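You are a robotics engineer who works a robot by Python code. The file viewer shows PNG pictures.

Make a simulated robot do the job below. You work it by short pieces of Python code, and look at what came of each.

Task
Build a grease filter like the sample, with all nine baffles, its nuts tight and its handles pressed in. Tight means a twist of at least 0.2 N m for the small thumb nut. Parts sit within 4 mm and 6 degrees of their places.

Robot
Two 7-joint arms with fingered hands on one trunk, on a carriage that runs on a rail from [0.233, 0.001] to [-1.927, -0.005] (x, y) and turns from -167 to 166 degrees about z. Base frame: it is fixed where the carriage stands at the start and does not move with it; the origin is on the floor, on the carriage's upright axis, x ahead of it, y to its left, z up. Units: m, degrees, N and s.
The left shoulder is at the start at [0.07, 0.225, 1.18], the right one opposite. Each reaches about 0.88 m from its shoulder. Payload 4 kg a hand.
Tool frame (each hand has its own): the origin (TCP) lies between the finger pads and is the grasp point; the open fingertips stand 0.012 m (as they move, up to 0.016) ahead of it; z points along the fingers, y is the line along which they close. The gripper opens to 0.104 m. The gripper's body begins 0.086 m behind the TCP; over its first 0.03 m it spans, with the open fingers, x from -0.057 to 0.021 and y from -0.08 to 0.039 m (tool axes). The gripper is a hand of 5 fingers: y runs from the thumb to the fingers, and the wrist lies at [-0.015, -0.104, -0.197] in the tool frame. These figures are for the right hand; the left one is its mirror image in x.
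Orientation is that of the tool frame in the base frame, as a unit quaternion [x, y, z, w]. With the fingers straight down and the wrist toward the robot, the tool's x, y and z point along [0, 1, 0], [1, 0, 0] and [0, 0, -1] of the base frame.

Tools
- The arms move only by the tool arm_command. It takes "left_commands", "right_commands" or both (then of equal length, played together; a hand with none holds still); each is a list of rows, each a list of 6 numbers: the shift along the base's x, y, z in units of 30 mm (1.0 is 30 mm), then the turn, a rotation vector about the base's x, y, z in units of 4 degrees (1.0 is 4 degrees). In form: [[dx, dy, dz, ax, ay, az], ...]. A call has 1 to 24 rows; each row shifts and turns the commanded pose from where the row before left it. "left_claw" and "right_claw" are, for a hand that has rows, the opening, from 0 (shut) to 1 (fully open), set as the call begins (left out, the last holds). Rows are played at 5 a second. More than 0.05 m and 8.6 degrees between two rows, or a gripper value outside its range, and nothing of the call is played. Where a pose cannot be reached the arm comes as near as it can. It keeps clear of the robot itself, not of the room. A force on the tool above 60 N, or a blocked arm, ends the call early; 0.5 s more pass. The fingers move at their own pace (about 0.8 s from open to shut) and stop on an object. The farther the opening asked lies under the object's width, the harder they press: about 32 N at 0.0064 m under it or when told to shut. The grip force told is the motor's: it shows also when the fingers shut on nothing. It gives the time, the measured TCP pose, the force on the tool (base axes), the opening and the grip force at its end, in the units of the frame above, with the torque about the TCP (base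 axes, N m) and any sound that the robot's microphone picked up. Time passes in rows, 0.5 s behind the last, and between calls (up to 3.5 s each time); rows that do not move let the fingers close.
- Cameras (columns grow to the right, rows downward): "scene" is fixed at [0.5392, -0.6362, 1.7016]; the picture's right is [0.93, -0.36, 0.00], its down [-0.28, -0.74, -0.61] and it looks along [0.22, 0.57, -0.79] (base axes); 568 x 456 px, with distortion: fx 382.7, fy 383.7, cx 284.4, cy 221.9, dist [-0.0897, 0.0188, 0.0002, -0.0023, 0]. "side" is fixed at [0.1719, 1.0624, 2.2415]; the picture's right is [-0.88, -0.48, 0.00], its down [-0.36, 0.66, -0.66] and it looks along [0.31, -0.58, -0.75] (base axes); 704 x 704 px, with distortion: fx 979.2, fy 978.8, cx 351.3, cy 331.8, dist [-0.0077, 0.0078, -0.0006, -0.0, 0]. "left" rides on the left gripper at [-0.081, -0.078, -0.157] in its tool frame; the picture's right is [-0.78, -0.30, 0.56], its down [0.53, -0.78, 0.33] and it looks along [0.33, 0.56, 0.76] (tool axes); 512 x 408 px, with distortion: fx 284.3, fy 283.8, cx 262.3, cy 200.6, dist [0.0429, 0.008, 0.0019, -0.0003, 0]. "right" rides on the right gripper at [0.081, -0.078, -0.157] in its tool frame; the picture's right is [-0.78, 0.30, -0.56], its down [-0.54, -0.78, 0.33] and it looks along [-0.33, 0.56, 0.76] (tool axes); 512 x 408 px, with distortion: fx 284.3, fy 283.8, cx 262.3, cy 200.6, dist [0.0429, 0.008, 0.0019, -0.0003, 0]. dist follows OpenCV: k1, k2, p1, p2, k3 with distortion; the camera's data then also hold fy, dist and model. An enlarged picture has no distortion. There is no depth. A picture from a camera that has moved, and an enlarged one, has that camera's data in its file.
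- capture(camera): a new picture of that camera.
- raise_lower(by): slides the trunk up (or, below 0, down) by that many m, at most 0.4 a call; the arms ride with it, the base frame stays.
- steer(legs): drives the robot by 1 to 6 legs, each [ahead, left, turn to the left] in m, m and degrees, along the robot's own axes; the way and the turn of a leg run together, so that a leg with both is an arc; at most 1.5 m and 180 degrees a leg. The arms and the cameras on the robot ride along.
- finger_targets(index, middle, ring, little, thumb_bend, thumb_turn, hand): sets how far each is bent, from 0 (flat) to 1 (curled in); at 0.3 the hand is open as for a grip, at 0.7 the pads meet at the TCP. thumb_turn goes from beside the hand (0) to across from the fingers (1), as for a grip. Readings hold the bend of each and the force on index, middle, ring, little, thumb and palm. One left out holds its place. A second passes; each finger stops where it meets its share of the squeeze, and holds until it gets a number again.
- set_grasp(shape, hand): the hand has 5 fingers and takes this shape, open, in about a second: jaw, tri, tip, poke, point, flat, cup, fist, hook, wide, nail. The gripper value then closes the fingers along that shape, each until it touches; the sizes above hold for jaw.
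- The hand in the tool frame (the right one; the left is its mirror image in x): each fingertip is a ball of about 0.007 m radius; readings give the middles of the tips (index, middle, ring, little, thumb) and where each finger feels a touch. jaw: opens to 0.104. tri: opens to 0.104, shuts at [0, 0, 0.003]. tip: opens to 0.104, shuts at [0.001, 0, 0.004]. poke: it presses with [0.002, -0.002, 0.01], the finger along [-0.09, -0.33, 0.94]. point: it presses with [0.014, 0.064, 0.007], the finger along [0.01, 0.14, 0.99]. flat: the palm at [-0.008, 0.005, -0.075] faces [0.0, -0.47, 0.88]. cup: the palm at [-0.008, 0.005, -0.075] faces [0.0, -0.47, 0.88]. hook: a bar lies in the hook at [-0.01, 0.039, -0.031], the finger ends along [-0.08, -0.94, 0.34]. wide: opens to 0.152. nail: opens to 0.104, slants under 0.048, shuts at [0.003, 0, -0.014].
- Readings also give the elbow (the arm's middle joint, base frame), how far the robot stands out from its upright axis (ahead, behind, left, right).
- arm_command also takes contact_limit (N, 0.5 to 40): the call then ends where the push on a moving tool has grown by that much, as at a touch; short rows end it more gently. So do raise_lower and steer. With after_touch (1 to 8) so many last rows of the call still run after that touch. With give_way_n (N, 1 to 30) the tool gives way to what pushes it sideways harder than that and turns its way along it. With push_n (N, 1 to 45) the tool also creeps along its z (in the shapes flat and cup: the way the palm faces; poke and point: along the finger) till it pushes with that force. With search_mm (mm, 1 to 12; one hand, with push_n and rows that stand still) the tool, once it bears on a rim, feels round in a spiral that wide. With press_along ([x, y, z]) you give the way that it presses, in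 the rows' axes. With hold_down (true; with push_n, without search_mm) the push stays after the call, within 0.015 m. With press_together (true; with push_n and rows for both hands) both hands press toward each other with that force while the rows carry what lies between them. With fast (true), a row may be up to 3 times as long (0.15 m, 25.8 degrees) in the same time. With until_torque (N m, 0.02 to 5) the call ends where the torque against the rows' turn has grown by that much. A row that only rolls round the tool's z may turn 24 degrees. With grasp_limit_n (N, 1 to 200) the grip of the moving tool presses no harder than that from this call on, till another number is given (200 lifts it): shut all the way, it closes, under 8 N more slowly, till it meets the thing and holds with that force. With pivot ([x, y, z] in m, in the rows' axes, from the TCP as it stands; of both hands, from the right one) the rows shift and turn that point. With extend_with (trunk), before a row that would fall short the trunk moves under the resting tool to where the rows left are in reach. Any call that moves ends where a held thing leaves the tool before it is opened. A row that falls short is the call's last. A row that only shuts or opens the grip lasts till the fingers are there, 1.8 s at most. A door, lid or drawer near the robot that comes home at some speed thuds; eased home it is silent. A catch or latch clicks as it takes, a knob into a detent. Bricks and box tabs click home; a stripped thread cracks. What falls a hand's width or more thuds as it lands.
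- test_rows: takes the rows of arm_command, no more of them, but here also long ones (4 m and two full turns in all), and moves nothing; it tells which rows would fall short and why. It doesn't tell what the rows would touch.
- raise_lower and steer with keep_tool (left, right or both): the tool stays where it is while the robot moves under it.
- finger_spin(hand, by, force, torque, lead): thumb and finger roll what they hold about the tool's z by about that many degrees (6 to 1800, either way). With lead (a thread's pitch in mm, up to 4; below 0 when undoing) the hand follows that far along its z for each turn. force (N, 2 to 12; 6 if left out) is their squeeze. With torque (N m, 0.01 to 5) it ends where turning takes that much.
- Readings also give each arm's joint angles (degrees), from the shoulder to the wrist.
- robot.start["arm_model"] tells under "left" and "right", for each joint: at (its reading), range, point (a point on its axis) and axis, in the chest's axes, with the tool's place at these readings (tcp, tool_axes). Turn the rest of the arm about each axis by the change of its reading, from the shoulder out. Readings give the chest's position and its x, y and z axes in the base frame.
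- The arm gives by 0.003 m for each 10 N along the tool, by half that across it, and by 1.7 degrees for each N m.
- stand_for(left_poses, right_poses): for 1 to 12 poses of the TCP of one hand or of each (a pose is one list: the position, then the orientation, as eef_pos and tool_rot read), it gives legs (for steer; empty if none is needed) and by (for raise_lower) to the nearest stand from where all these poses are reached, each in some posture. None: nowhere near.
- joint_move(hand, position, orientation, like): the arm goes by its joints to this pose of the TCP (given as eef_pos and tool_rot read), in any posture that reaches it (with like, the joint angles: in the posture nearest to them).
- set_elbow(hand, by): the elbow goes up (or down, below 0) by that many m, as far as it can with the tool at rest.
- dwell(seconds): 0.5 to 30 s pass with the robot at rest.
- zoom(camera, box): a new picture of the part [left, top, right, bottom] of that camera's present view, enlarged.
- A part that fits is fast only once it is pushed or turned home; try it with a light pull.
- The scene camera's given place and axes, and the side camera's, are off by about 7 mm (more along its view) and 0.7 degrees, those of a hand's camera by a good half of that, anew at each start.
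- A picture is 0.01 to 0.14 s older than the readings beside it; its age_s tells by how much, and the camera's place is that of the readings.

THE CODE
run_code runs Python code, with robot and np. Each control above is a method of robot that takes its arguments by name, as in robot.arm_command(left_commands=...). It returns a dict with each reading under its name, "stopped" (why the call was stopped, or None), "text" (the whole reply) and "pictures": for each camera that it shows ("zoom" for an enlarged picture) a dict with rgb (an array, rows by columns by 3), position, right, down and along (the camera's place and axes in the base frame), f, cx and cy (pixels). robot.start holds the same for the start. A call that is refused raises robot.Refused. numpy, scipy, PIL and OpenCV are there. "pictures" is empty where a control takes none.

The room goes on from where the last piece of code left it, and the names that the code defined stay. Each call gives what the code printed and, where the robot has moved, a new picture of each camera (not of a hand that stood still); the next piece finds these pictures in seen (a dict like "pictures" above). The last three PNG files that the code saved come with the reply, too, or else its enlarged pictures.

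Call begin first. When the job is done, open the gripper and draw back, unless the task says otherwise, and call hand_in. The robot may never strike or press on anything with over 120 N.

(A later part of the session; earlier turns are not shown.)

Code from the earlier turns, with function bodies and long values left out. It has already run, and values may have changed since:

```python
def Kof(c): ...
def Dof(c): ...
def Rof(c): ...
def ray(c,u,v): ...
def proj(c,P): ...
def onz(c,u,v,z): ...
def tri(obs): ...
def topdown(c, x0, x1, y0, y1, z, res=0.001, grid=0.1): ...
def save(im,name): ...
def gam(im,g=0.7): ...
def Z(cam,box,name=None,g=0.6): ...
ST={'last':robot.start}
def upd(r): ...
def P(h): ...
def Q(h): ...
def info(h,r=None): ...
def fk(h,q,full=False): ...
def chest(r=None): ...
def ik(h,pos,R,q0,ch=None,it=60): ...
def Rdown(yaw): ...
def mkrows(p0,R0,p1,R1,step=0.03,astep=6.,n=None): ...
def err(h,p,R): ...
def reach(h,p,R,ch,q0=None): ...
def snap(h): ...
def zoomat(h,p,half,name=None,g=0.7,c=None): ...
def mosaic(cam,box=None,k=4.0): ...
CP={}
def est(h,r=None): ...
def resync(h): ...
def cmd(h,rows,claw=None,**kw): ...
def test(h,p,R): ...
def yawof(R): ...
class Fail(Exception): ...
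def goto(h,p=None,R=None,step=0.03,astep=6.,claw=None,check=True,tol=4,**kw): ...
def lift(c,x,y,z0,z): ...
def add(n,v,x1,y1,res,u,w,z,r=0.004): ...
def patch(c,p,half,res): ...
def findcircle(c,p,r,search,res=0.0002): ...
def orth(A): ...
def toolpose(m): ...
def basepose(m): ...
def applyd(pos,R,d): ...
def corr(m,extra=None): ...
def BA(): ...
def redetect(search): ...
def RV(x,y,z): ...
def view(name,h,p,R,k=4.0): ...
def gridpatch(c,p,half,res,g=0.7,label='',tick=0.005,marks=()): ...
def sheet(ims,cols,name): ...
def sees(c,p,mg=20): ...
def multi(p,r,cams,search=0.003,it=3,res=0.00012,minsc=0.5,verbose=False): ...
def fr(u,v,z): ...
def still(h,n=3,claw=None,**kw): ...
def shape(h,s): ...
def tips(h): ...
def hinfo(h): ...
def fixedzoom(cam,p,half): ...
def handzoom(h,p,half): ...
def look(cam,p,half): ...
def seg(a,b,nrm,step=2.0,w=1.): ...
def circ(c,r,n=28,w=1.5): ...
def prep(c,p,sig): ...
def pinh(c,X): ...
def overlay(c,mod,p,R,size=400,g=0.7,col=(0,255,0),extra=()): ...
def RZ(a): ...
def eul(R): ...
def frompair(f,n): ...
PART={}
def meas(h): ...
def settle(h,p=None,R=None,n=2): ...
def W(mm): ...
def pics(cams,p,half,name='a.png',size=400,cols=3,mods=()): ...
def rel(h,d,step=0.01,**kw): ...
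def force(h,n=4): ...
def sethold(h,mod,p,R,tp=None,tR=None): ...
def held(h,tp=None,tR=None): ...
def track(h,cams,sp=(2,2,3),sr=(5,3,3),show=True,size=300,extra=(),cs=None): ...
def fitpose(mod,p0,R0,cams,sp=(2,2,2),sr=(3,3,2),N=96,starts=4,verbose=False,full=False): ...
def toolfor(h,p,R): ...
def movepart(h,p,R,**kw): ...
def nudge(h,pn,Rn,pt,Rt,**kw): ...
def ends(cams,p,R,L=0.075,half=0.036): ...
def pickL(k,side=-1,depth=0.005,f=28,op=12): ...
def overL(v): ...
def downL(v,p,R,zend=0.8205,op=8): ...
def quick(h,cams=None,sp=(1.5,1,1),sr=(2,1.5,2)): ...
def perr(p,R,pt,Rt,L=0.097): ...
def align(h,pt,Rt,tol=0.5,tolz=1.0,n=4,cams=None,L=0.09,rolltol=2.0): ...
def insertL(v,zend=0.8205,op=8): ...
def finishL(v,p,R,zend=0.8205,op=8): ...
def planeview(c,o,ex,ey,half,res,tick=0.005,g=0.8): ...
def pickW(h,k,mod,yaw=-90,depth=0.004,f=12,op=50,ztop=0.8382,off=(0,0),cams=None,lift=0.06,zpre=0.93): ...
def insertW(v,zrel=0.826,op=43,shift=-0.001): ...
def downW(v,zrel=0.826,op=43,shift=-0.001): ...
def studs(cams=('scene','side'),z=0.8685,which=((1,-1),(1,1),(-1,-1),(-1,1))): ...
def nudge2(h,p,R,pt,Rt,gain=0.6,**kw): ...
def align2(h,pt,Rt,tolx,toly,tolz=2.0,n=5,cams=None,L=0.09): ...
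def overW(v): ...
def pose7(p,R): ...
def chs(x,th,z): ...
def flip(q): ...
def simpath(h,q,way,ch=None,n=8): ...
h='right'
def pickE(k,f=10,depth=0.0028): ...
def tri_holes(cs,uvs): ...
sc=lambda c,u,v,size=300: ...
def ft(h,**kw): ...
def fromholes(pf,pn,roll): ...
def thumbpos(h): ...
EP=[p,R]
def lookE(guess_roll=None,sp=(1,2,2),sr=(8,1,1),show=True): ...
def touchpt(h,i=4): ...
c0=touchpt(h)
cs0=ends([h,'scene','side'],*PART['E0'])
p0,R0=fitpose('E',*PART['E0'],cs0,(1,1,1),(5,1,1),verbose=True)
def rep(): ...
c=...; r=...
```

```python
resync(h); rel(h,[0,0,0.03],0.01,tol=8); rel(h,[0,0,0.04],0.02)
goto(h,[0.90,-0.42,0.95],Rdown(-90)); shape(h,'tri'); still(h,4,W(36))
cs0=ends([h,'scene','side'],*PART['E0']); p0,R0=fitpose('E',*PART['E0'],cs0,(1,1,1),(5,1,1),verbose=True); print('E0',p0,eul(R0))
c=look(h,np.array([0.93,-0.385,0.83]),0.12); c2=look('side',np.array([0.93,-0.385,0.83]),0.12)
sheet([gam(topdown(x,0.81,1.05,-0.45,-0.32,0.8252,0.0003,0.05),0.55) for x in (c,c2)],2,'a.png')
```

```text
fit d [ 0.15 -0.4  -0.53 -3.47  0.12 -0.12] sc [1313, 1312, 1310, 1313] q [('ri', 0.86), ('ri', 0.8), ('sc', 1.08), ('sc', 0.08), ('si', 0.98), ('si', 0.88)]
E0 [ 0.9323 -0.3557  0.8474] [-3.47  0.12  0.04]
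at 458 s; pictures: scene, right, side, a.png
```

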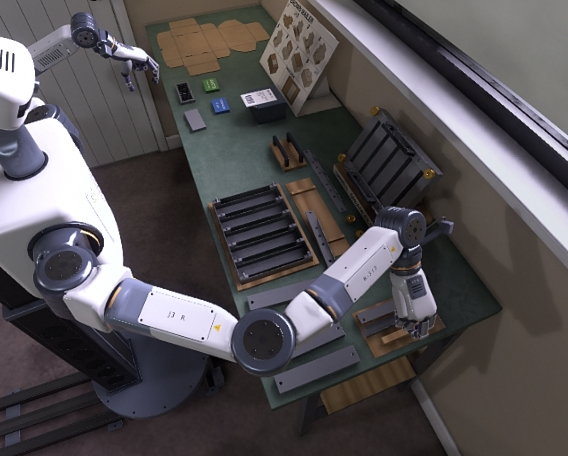

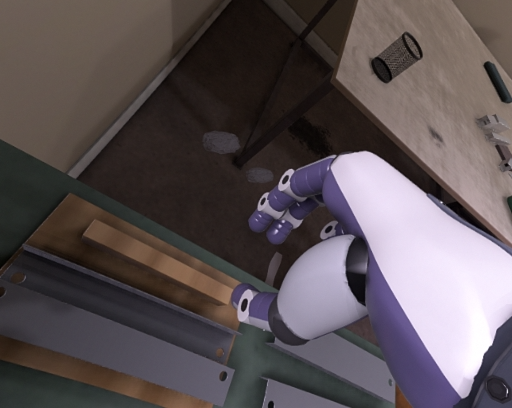

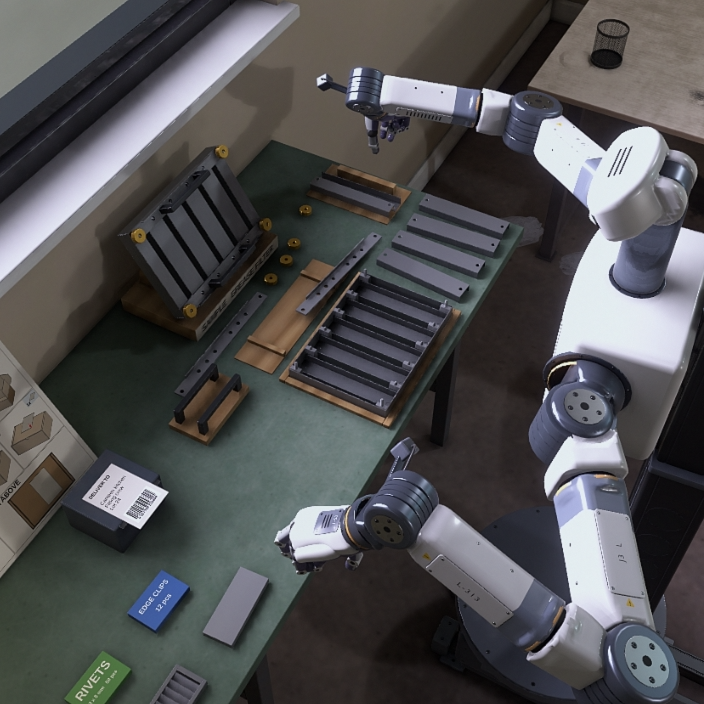

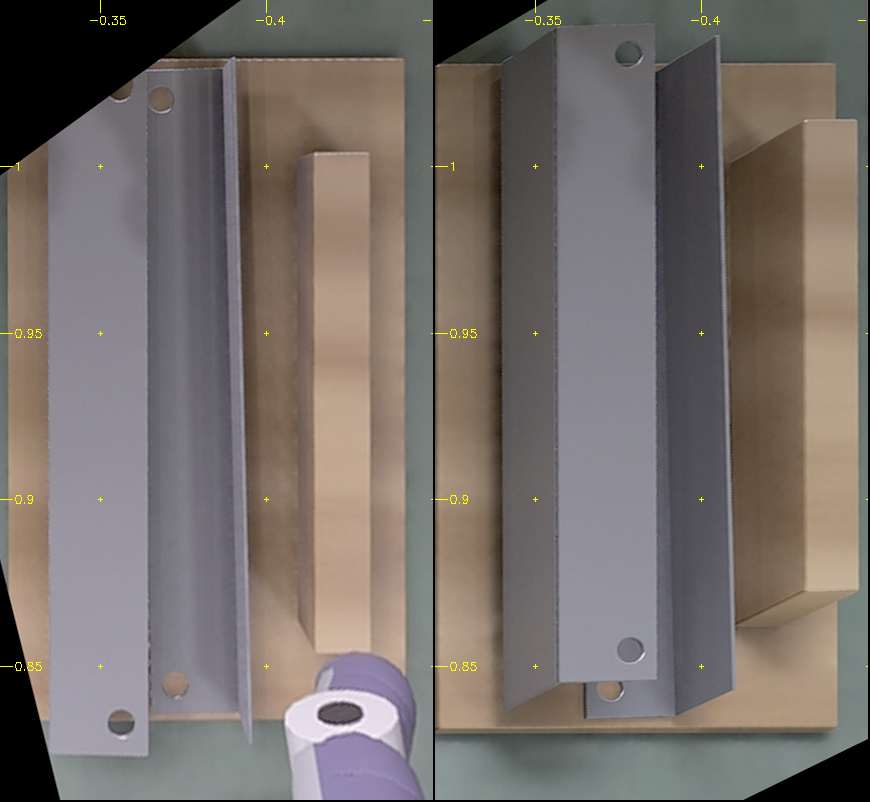

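```python
h='right'; pp,pR=np.array([0.9322,-0.3554,0.8477]),RZ(0.16)*RV(-3.2,0,0)
Rg=RZ(0.16)*RV(-10,0,0)*Rdown(-90)
still(h,4,W(33)); hinfo(h)
edge=pp+pR.apply([0,-0.0073,-0.0006]); fc=edge+np.array([0,-0.0082,0.0006])
g=fc-Rg.apply([0,0.0165+0.0068,0.0039]); print(g)
goto(h,g+[0,0,0.05],Rg,step=0.02); goto(h,g+[0,0,0.014],Rg,step=0.01); print(settle(h,n=3))
tp,tR=meas(h); print(tp+tR.apply(tips(h))[[0,1,4]]-[0,0,0.014],fc)
r=goto(h,g+[0,-0.001,0],Rg,step=0.004,contact_limit=2.5); still(h,2)
tp,tR=meas(h); print(tp+tR.apply(tips(h))[[0,1,4]]); hinfo(h)
EP[:]=[pp,pR]; lookE(sp=(1,1,1),sr=(5,1,1),show=False)
cs=pics([h,'scene','side'],pp,0.035)
```

```text
tri w 0.0337 gf 0.2 bend [0.58, 0.57, 0.95, 0.96, 0.57, 1.0] ff [0.0, 0.0, 0.1, 0.0, 0.1, 0.0] tips [[8.5, 22.6, 4.5], [-8.6, 23.5, 4.2], [-25.1, -6.9, -55.4], [-35.8, -7.7, -60.5], [-0.2, -23.6, 3.4]]
[ 0.9322 -0.3473  0.8479]
(array([ 0.4322, -1.3566,  0.3438]), array([-0.2186, -0.3118,  0.336 ]))
[[ 0.9422 -0.373   0.8486]
 [ 0.9242 -0.3726  0.8482]
 [ 0.9322 -0.326   0.8407]] [ 0.9322 -0.3709  0.8481]
[[ 0.9418 -0.3725  0.8486]
 [ 0.9238 -0.3721  0.8482]
 [ 0.9318 -0.3256  0.8407]]
tri w 0.0335 gf 0.1 bend [0.57, 0.57, 0.95, 0.96, 0.57, 1.0] ff [0.0, 0.1, 0.0, 0.0, 0.0, 0.0] tips [[9.4, 24.1, 4.0], [-8.6, 23.5, 4.2], [-25.1, -6.9, -55.4], [-35.8, -7.7, -60.5], [-0.2, -23.6, 3.4]]
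  fit d [-0.13 -0.14 -0.04 -0.24 -0.06  0.02] sc [1057, 1056, 1056, 1056] q [('ri', 0.91), ('sc', 0.72), ('sc', 0.84), ('si', 0.9), ('si', 0.2)]
  E [ 0.9321 -0.3555  0.8477] [-3.44 -0.05  0.18] flbot [ 0.932  -0.3367  0.8285]
at 467 s; pictures: scene, right, side, a.png
```

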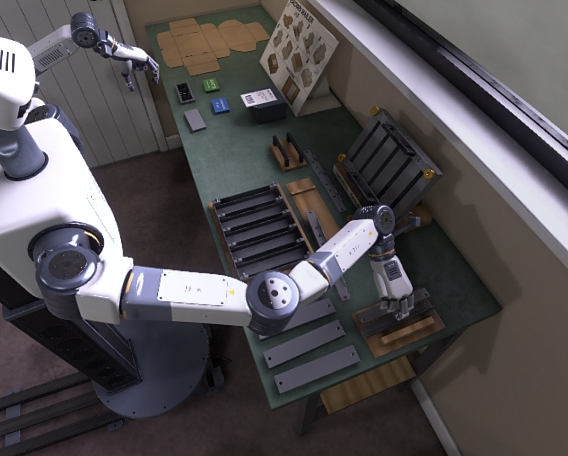

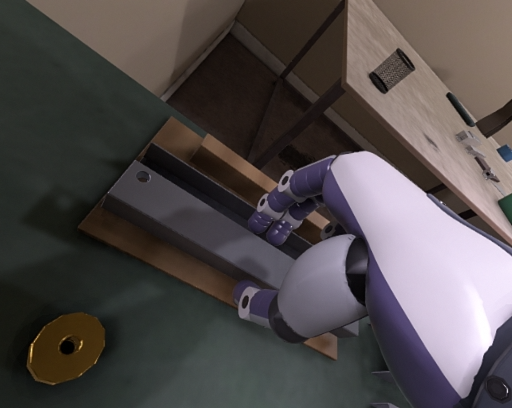

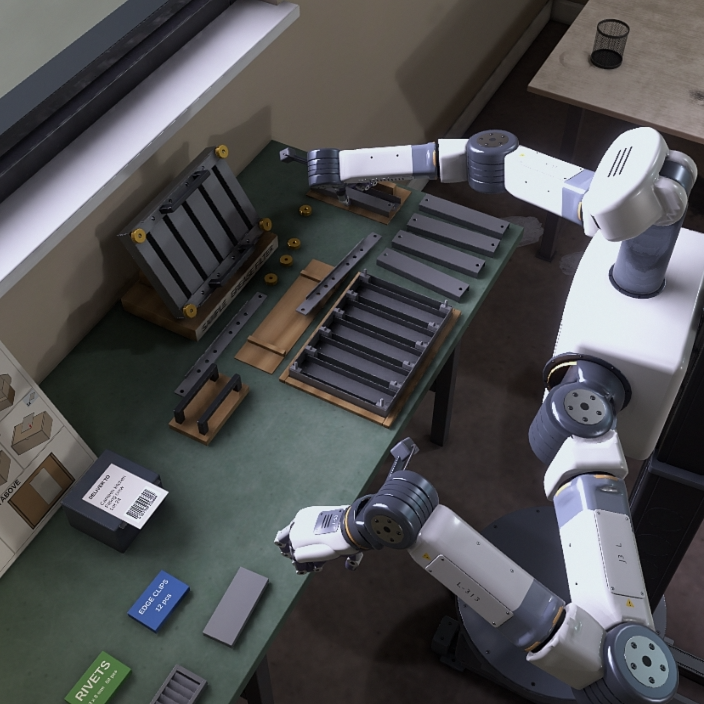

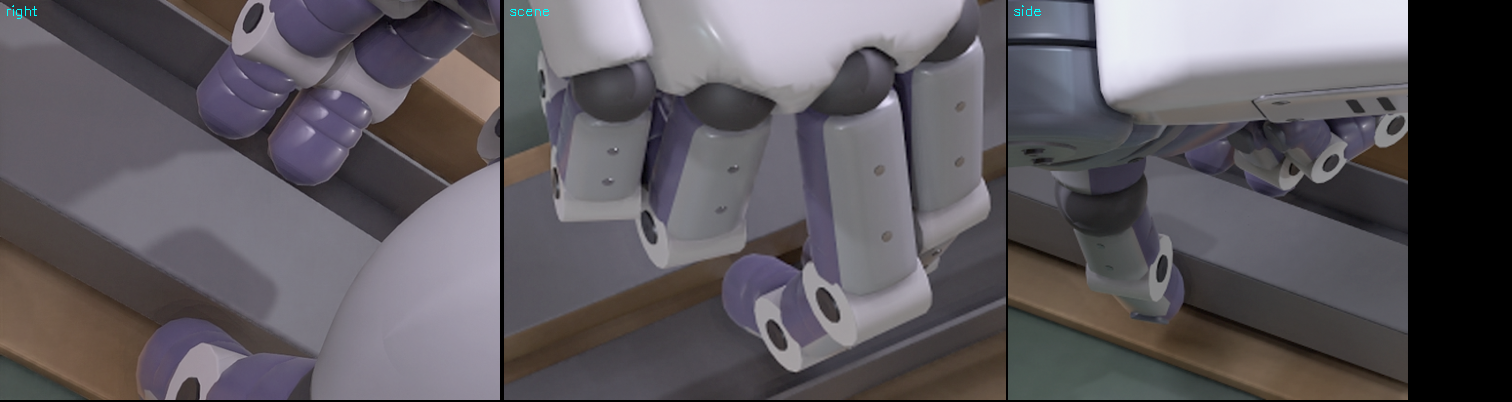

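```python
rel(h,[0,0.002,0],0.001,check=False); still(h,2); tp,tR=meas(h); print(tp+tR.apply(tips(h))[[0,1,4]])
still(h,6,0.0,grasp_limit_n=5); still(h,4); hinfo(h); info(h)
lookE(sp=(1,2,2),sr=(12,1,1)); p,R=EP; tp,tR=meas(h)
print('tips in part',(R.inv().apply(tp+tR.apply(tips(h))-p)*1000).round(1)[[0,1,4]]); print([None if touchpt(h,i) is None else (R.inv().apply(touchpt(h,i)-p)*1000).round(1) for i in(0,1,4)])
```

```text
[[ 0.9416 -0.3704  0.8483]
 [ 0.9236 -0.37    0.8479]
 [ 0.9316 -0.3234  0.8404]]
tri w 0.0214 gf 5.1 bend [0.62, 0.63, 1.0, 1.0, 0.61, 1.0] ff [2.4, 3.3, 0.1, 0.0, 1.8, 0.0] tips [[9.4, 16.8, 4.5], [-8.6, 16.8, 3.9], [-23.8, -5.1, -64.0], [-35.9, -5.5, -70.7], [-0.3, -16.8, 2.2]]
right t 471.1 pos [ 0.9322 -0.3484  0.8472] F [0.6, -3.8, -0.1] T [-0.01, 0.0, 0.02] w 0.0214 gf 5.1 J [75.2, 28.6, -81.0, 50.5, 35.9, -103.7, 113.6] stop None
  fit d [  0.21  -1.09   6.01 -18.24  -1.4   -0.31] sc [923, 924, 923, 923] q [('ri', 0.86), ('sc', 0.54), ('sc', 0.64), ('si', 0.84), ('si', 0.17)]
  E [ 0.9323 -0.3563  0.8537] [-21.68  -1.48   0.18] flbot [ 0.9329 -0.3443  0.8296]
tips in part [[  9.4  -5.7 -10.2]
 [ -8.6  -6.1  -9.4]
 [ -0.5  26.6  -1.2]]
[array([ 9.1, -4.1, -5. ]), array([-8.8, -1.9, -8. ]), array([-0.4, 19.5, -1.6])]
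at 471 s; pictures: scene, right, side, a.png
```

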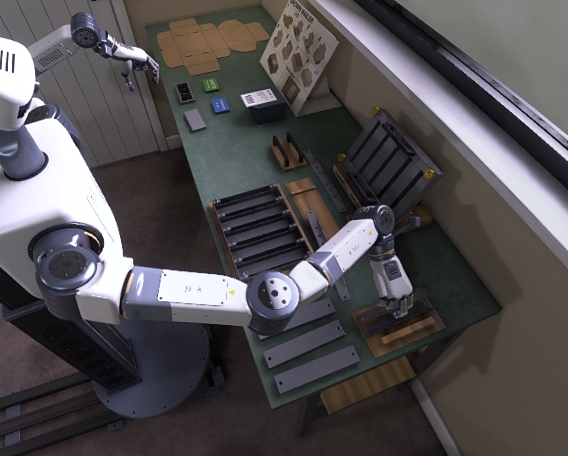

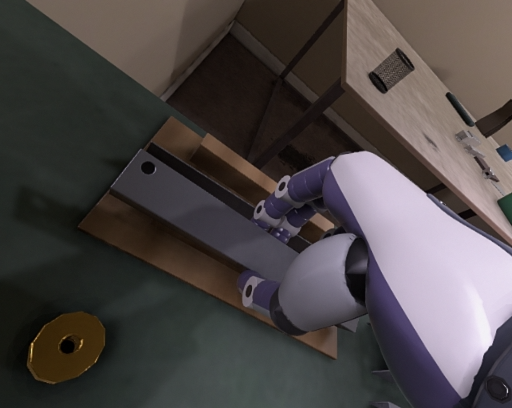

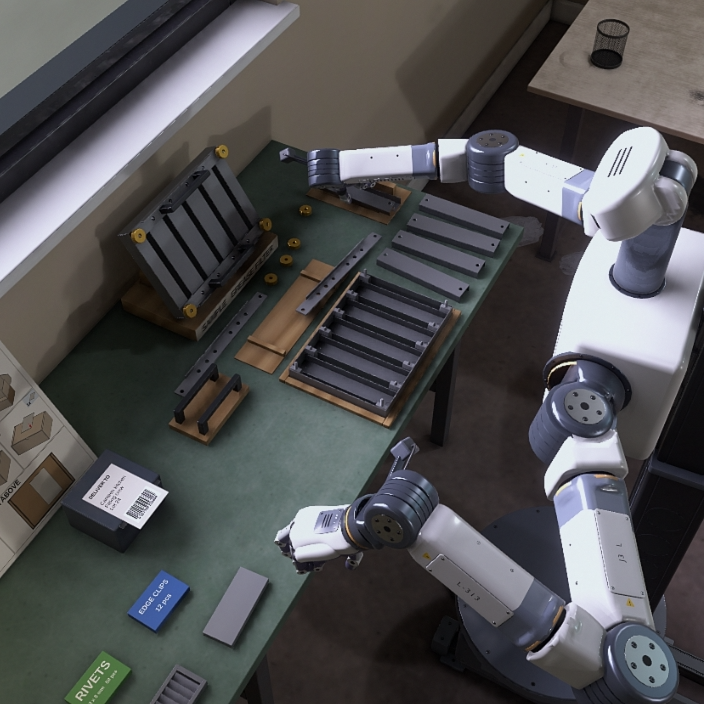

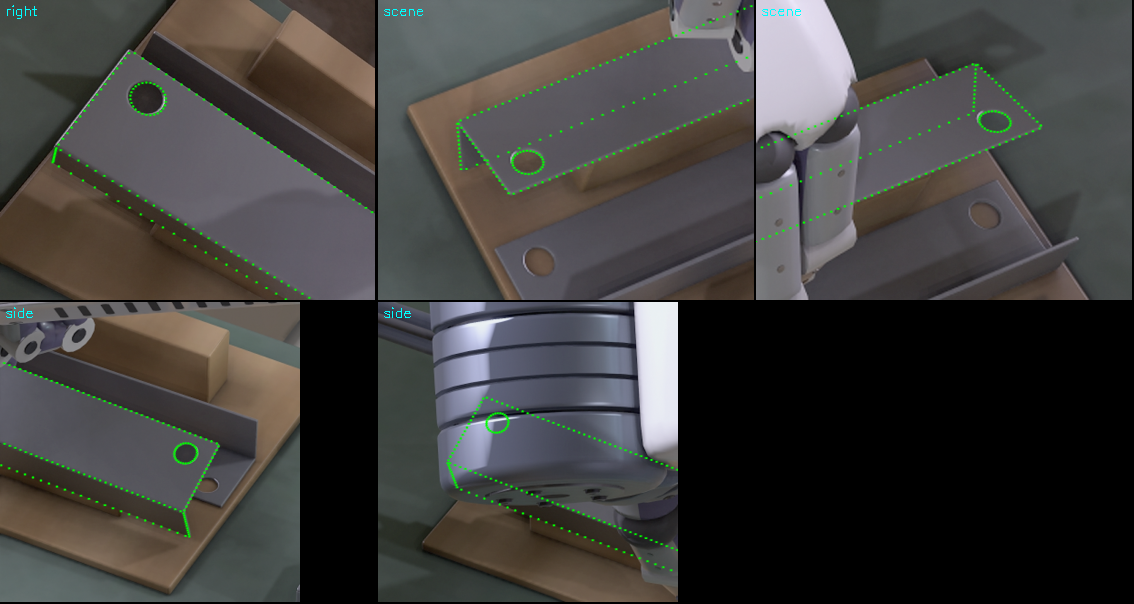

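```python
rel(h,[0,-0.003,0],0.001,check=False,tol=6); r=still(h,3); print(r['right_mean force']); hinfo(h)
ft(h,index=0.58,middle=0.58); info(h); hinfo(h); lookE(sp=(1,2,2),sr=(10,1,1),show=False)
rel(h,[0,-0.002,0],0.001,check=False,tol=6); r=still(h,3); print(r['right_mean force']); hinfo(h); lookE(sp=(1,2,2),sr=(10,1,1))
```

```text
[0.04, -1.79, 0.17]
tri w 0.0195 gf 5.0 bend [0.63, 0.64, 1.0, 1.0, 0.62, 1.0] ff [1.7, 2.5, 0.0, 0.0, 2.0, 0.0] tips [[7.7, 16.2, 4.7], [-9.0, 15.1, 3.3], [-23.8, -5.1, -64.0], [-35.9, -5.5, -70.7], [-0.3, -16.8, 2.2]]
right t 474.5 pos [ 0.9322 -0.35    0.8468] F [0.1, 1.3, -0.6] T [-0.02, 0.0, 0.03] w 0.0264 gf 0.3 J [75.1, 28.7, -80.9, 50.5, 35.9, -103.6, 113.4] stop None
fingers w 0.0264 gf 0.3 bend [0.58, 0.58, 1.0, 1.0, 0.61, 1.0] ff [0.0, 0.1, 0.0, 0.0, 0.4, 0.0] tips [[8.6, 22.9, 3.5], [-7.4, 21.9, 3.9], [-23.8, -5.1, -64.0], [-35.9, -5.5, -70.7], [0.4, -18.2, 3.5]]
  fit d [-0.21 -0.86 -5.59 13.86  1.56  0.5 ] sc [949, 949, 949, 949] q [('ri', 0.6), ('sc', 0.7), ('sc', 0.75), ('si', 0.95), ('si', 0.15)]
  E [ 0.9322 -0.3591  0.8489] [-7.82  0.15  0.28] flbot [ 0.9321 -0.3418  0.8283]
[-0.1, 0.3, 0.27]
fingers w 0.0276 gf 0.3 bend [0.57, 0.57, 1.0, 1.0, 0.61, 1.0] ff [0.2, 0.0, 0.0, 0.0, 0.6, 0.1] tips [[8.4, 24.6, 4.7], [-8.3, 24.7, 4.2], [-23.8, -5.1, -64.0], [-35.9, -5.5, -70.7], [0.4, -18.2, 3.5]]
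  fit d [ 0.22 -2.49 -1.87  5.88 -0.01  0.48] sc [1099, 1100, 1100, 1096] q [('ri', 1.17), ('sc', 0.66), ('sc', 0.89), ('si', 0.82), ('si', 0.11)]
  E [ 0.9324 -0.3618  0.8473] [-1.93  0.17  0.76] flbot [ 0.9321 -0.3425  0.8287]
at 477 s; pictures: scene, right, side, a.png
```

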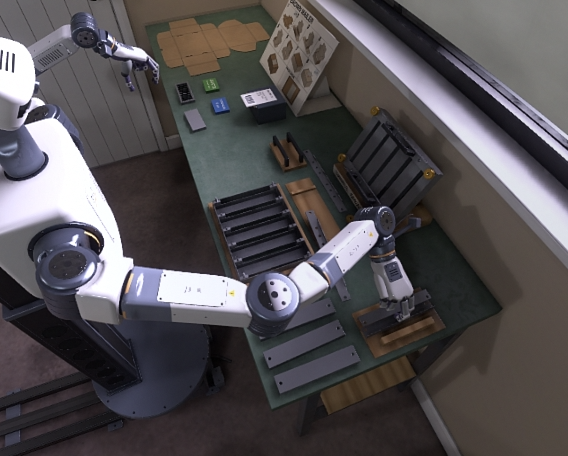

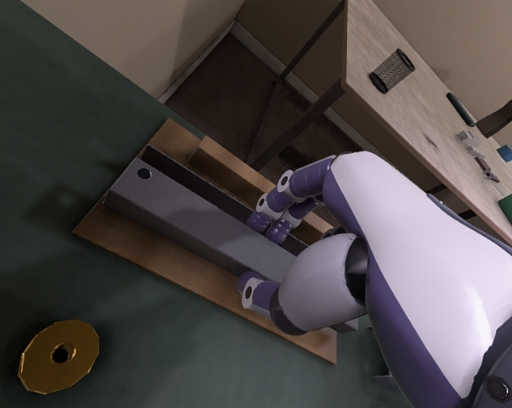

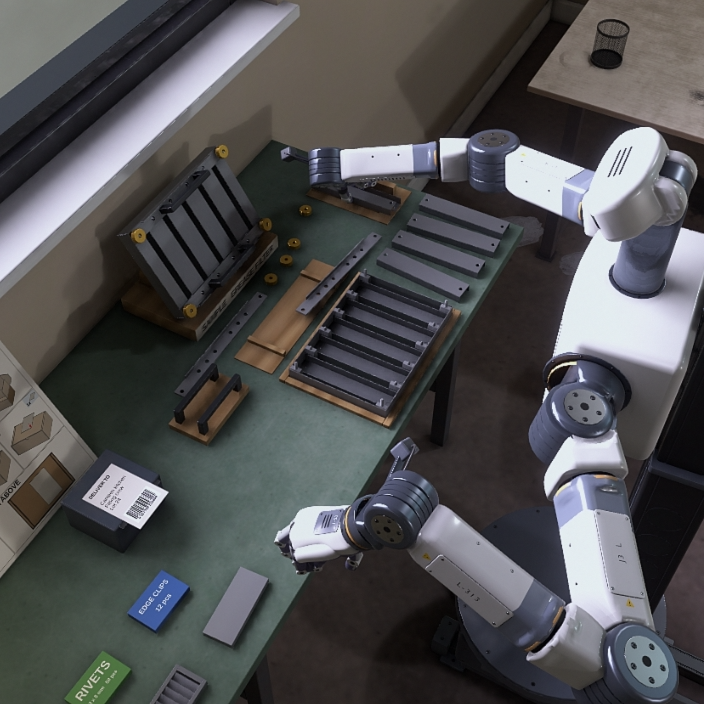

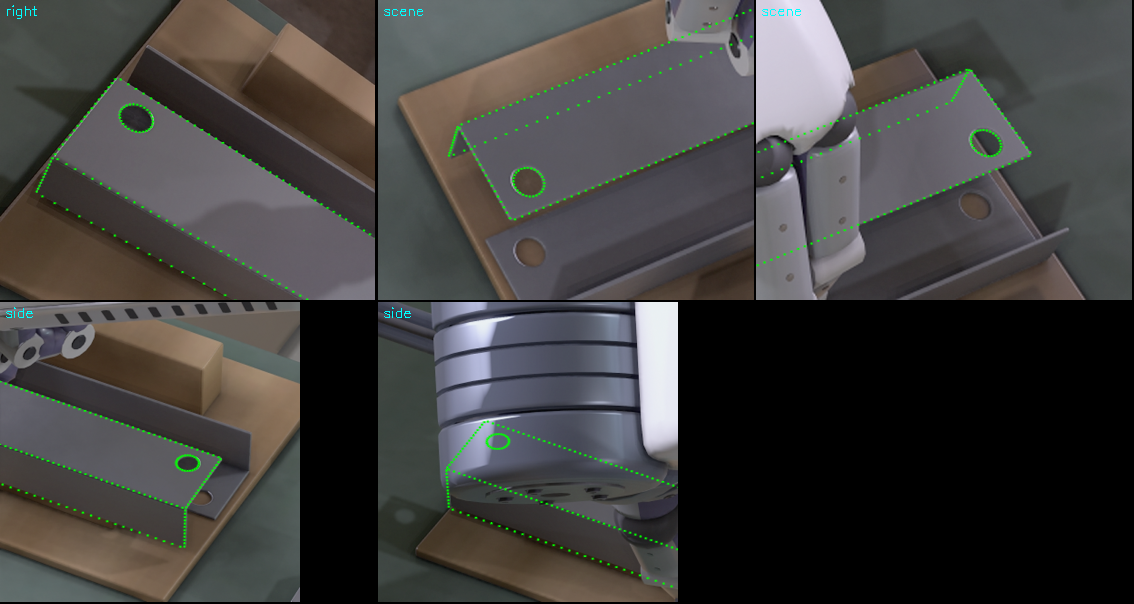

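```python
def inpart(p,R):
    tp,tR=meas(h); print('tips in part',(R.inv().apply(tp+tR.apply(tips(h))-p)*1000).round(1)[[0,1,4]].tolist(),'touch',[None if touchpt(h,i) is None else (R.inv().apply(touchpt(h,i)-p)*1000).round(1).tolist() for i in(0,1,4)])
ft(h,index=0.55,middle=0.55); ft(h,thumb_bend=0.57); resync(h); rel(h,[0,-0.0025,0.001],0.002,check=False); shape(h,'tri') if False else None
still(h,4,W(34)); hinfo(h); lookE(sp=(1,1,1),sr=(4,1,1),show=False); inpart(*EP)
```

```text
tri w 0.0324 gf 0.0 bend [0.57, 0.57, 0.95, 0.96, 0.58, 1.0] ff [0.0, 0.1, 0.1, 0.0, 0.0, 0.1] tips [[8.8, 23.9, 4.2], [-9.3, 24.5, 4.7], [-25.2, -7.1, -54.9], [-35.5, -8.7, -61.6], [0.0, -25.2, 3.0]]
  fit d [-0.07 -0.91 -0.68  1.46  0.12 -0.31] sc [1072, 1070, 1072, 1069] q [('ri', 1.17), ('sc', 0.63), ('sc', 0.87), ('si', 0.78), ('si', 0.12)]
  E [ 0.9324 -0.3628  0.8467] [-0.47  0.29  0.45] flbot [ 0.9321 -0.3429  0.8285]
tips in part [[8.4, -15.7, 2.1], [-9.7, -16.4, 1.5], [-0.4, 32.9, -5.1]] touch [None, None, None]
at 480 s; pictures: scene, right, side, 1634_zoom.png, 1635_zoom.png, 1636_zoom.png
```

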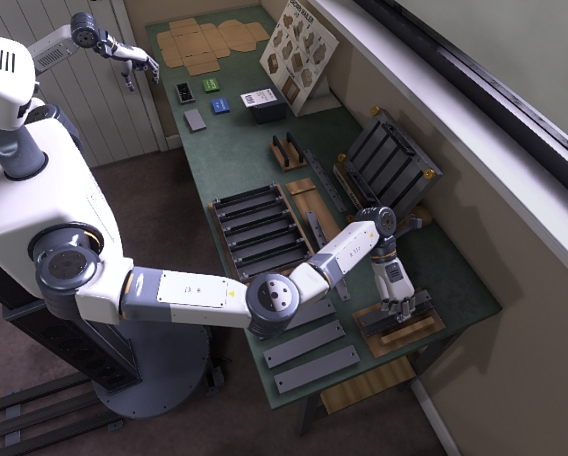

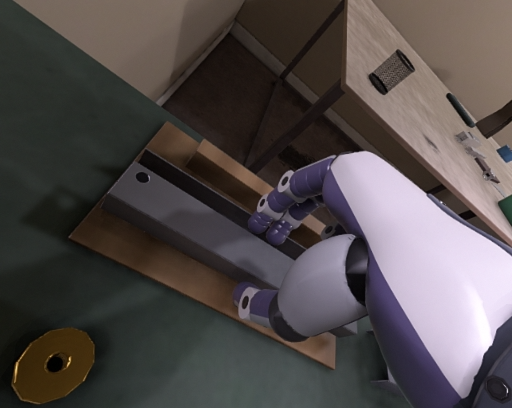

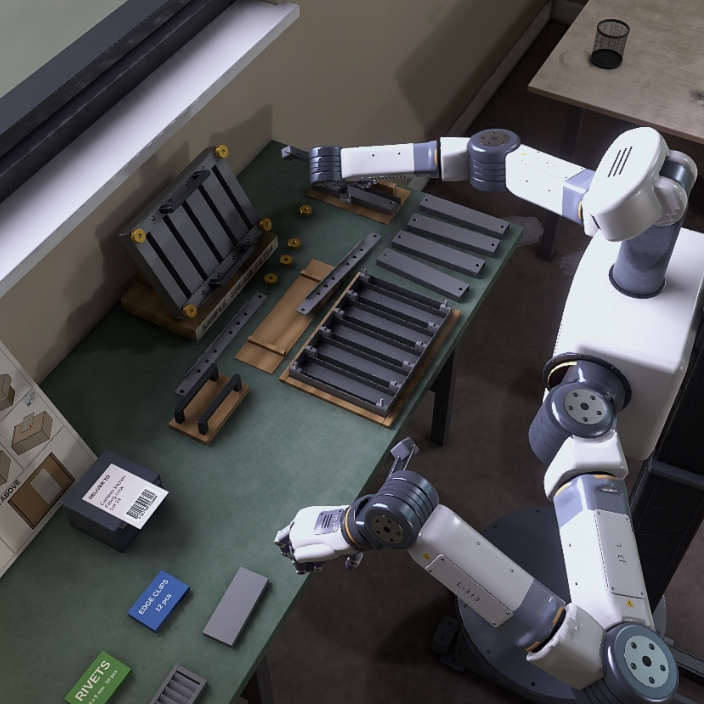

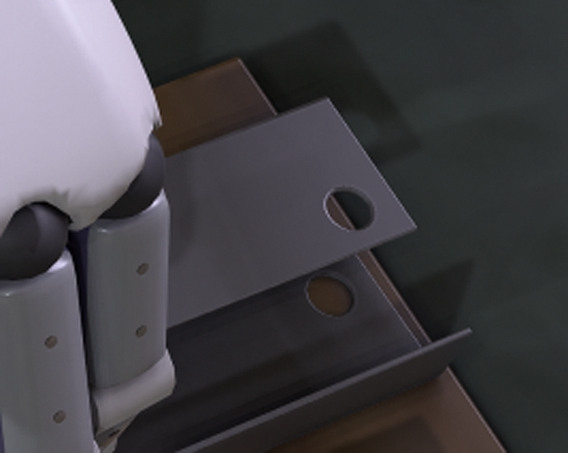

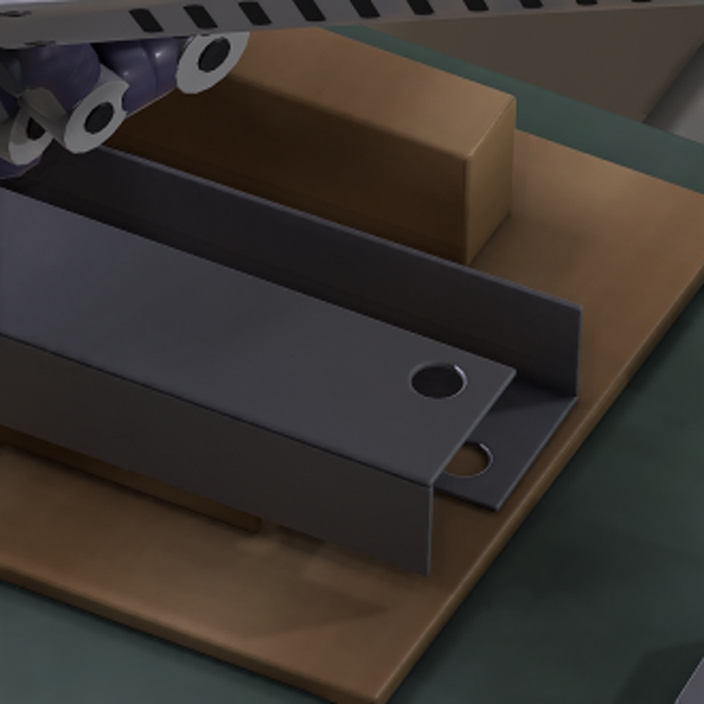

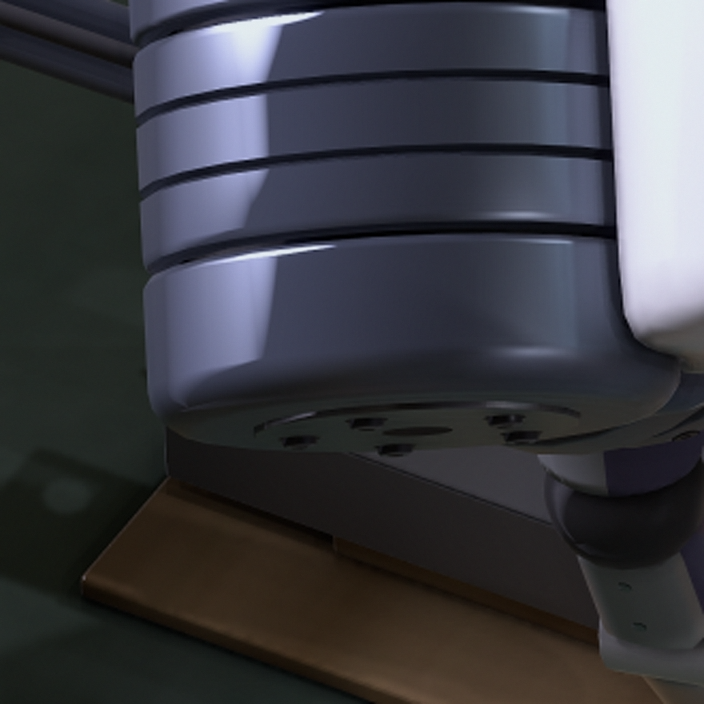

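```python
def quiet(): save(np.zeros((8,8,3),np.uint8),'a.png')
rel(h,[0,-0.001,0],0.001,check=False); still(h,6,0.0,grasp_limit_n=5); r=still(h,4); hinfo(h); print(r['right_mean force'])
lookE(sp=(1,2,2),sr=(12,1,1)); inpart(*EP)
```

```text
tri w 0.0224 gf 5.2 bend [0.61, 0.61, 1.0, 1.0, 0.61, 1.0] ff [2.6, 3.0, 0.1, 0.1, 5.3, 0.0] tips [[8.9, 19.5, 4.0], [-8.3, 18.7, 4.2], [-24.5, -6.0, -64.0], [-36.1, -5.9, -68.6], [0.8, -19.8, 2.6]]
[-0.23, -0.26, 0.1]
  fit d [-0.29  0.42  0.38 -0.39 -0.32 -0.35] sc [1207, 1206, 1204, 1206] q [('ri', 1.14), ('sc', 0.79), ('sc', 0.93), ('si', 0.91), ('si', 0.23)]
  E [ 0.9321 -0.3624  0.8471] [-0.87 -0.04  0.1 ] flbot [ 0.9321 -0.3426  0.8288]
tips in part [[8.3, -13.1, 1.8], [-8.9, -12.4, 1.4], [-0.1, 25.9, -3.2]] touch [[7.8, -7.0, 1.0], [-8.5, -7.1, 0.3], [-1.0, 20.1, -3.8]]
at 483 s; pictures: scene, right, side, a.png
```

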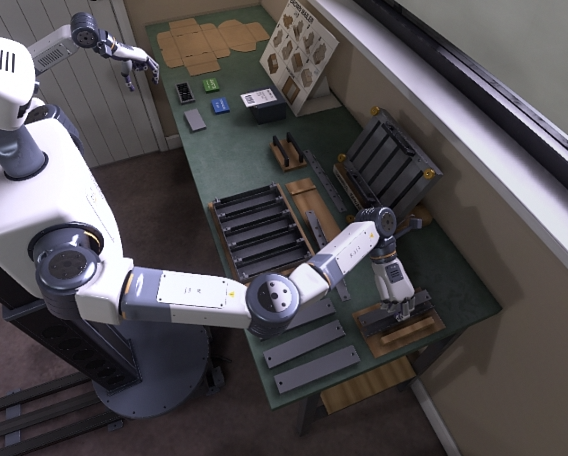

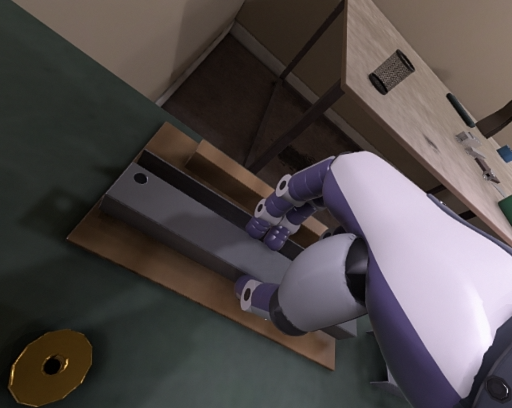

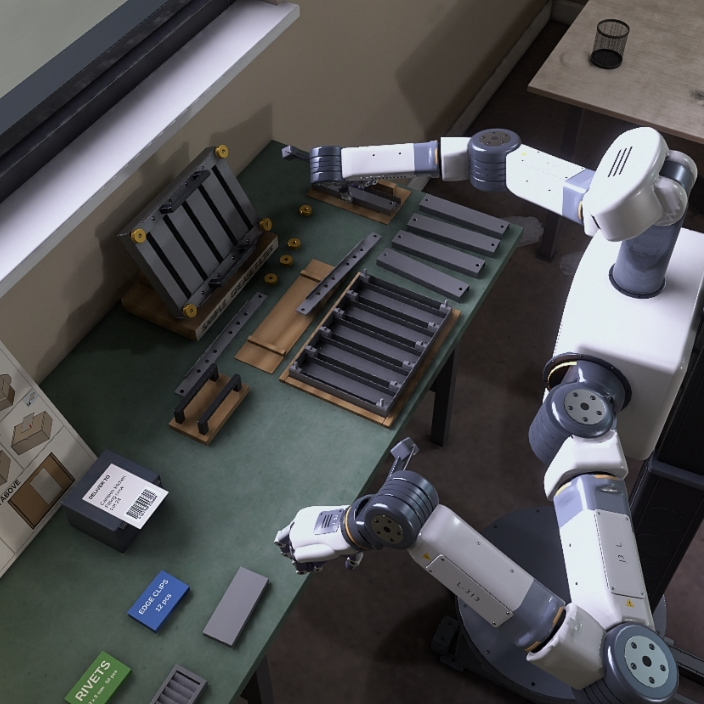

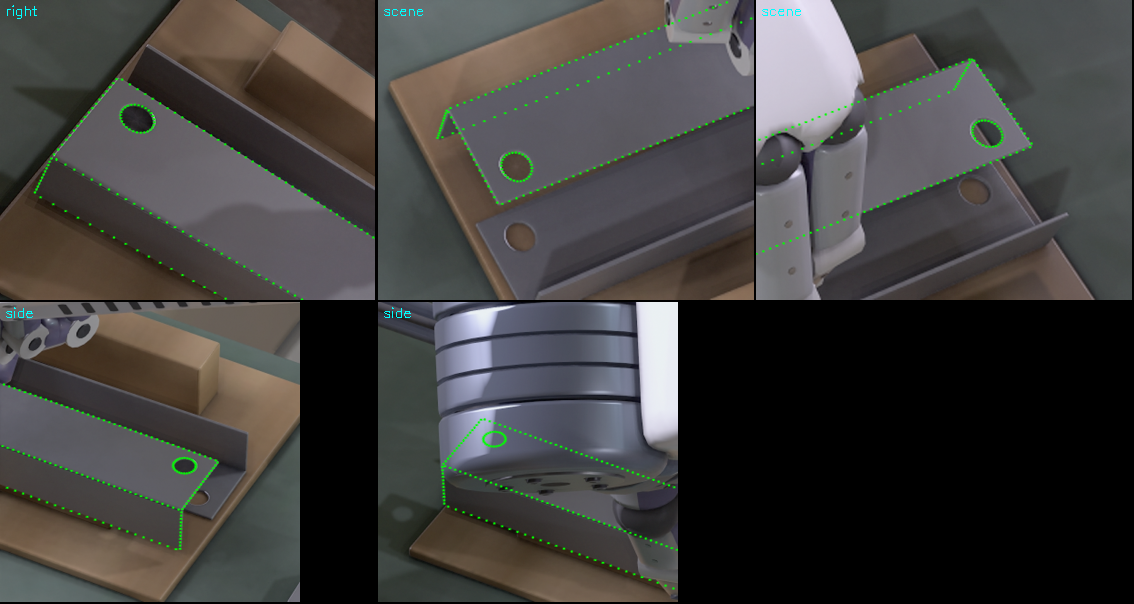

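```python
sethold(h,'E',*EP); still(h,4,0.0,grasp_limit_n=9); rel(h,[0,0,0.004],0.002,check=False)
for i in range(4):
    upd(robot.dwell(seconds=2)); p,R,q=quick(h,[h,'scene','side'],sp=(1,1.5,1.5),sr=(6,1.5,1.5)); print(p,eul(R),q.round(1),ST['last']['right_finger forces'],ST['last']['right_gripper_width']); inpart(p,R)
quiet()
```

```text
[ 0.9324 -0.3638  0.8474] [12.43 -0.63  0.06] [1.2 0.9 0.9 0.8 0.2] [2.6, 8.9, 0.0, 0.2, 7.6, 0.0] 0.0205
tips in part [[7.3, -4.9, 5.9], [-9.5, -5.9, 5.3], [-0.7, 26.7, -5.6]] touch [[11.3, -6.5, -0.9], [-7.7, -6.5, -0.8], [0.3, 20.4, -6.1]]
[ 0.9326 -0.3638  0.8476] [11.28 -0.47  0.11] [1.2 0.9 0.9 0.8 0.1] [2.5, 9.5, 0.0, 0.0, 7.9, 0.0] 0.0203
tips in part [[6.9, -5.1, 5.8], [-9.9, -6.1, 5.1], [-1.0, 26.7, -5.1]] touch [[10.7, -6.2, -0.2], [-6.6, -6.2, -0.3], [-0.5, 21.1, -5.1]]
[ 0.9326 -0.3638  0.8475] [11.38 -0.52  0.09] [1.2 0.9 0.9 0.8 0.1] [2.4, 9.7, 0.0, 0.0, 7.9, 0.0] 0.0203
tips in part [[6.9, -5.1, 5.9], [-9.9, -6.1, 5.2], [-1.0, 26.7, -5.0]] touch [[10.2, -6.1, -0.4], [-6.9, -6.6, 0.0], [-0.9, 20.8, -5.9]]
[ 0.9327 -0.3638  0.8476] [11.27 -0.44  0.12] [1.2 0.9 0.9 0.8 0.1] [2.4, 9.6, 0.0, 0.0, 8.0, 0.0] 0.0203
tips in part [[6.9, -5.2, 5.8], [-9.9, -6.1, 5.1], [-1.0, 26.7, -5.1]] touch [[9.7, -5.9, -0.0], [-5.9, -6.7, -0.3], [-1.1, 20.8, -5.9]]
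at 493 s; pictures: scene, right, side, a.png
```

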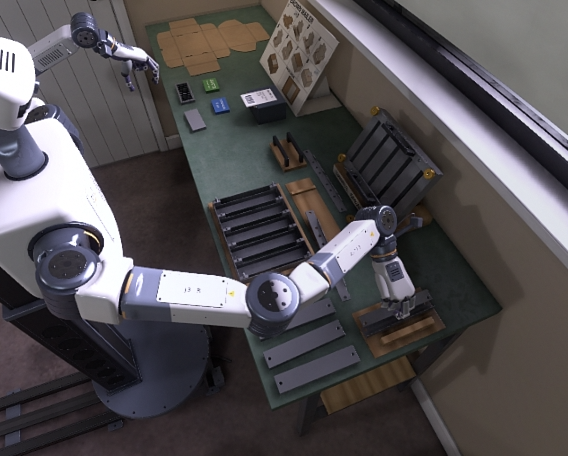

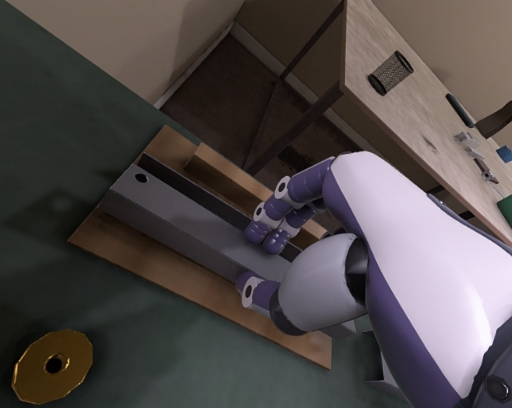

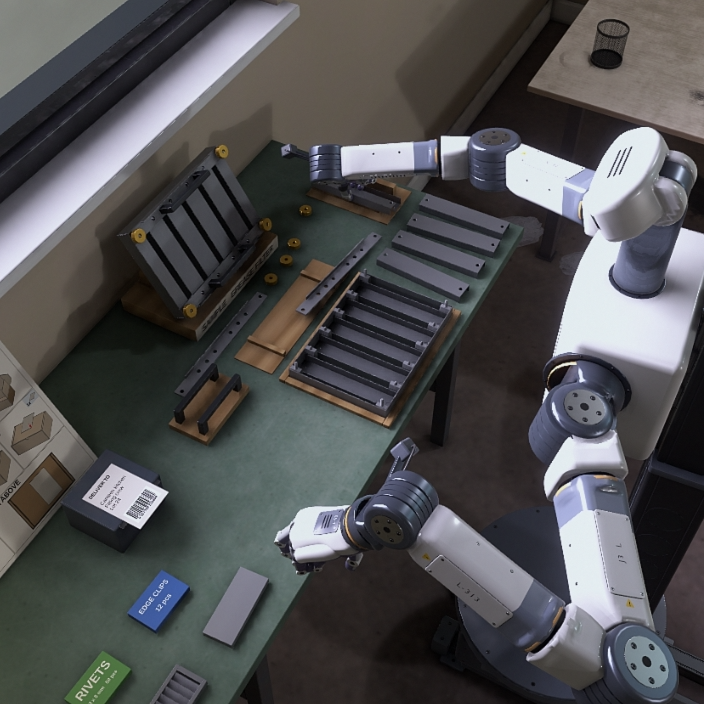

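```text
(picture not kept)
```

```python
r=still(h,6); print(r['right_mean force'])
rel(h,[0,0,0.005],0.002,check=False); r=still(h,6); print(r['right_mean force'],r['right_finger forces'])
p,R,cs=track(h,[h,'scene','side'],sp=(1,2,3),sr=(8,1.5,1.5),size=260); inpart(p,R)
cs=pics([h,'scene','side'],p+[0,-0.005,0.003],0.022,'b.png')
```

```text
[-0.76, 2.39, -0.48]
[-0.23, 0.61, -0.76] [3.2, 10.5, 0.0, 0.0, 7.2, 0.0]
  fit d [ 0.08 -0.19  0.02  0.24 -0.25 -0.03] sc [1208, 1209, 1207, 1205] q [('ri', 1.22), ('sc', 0.81), ('sc', 0.89), ('si', 0.91), ('si', 0.19)]
  part at [ 0.9324 -0.3648  0.8518] [11.51 -0.68  0.02]
tips in part [[8.3, -5.2, 6.4], [-9.9, -5.9, 5.1], [-1.4, 25.7, -6.0]] touch [[11.5, -7.4, -0.4], [-6.8, -6.9, -0.5], [-0.6, 19.7, -5.1]]
at 497 s; pictures: scene, right, side, a.png, b.png
```

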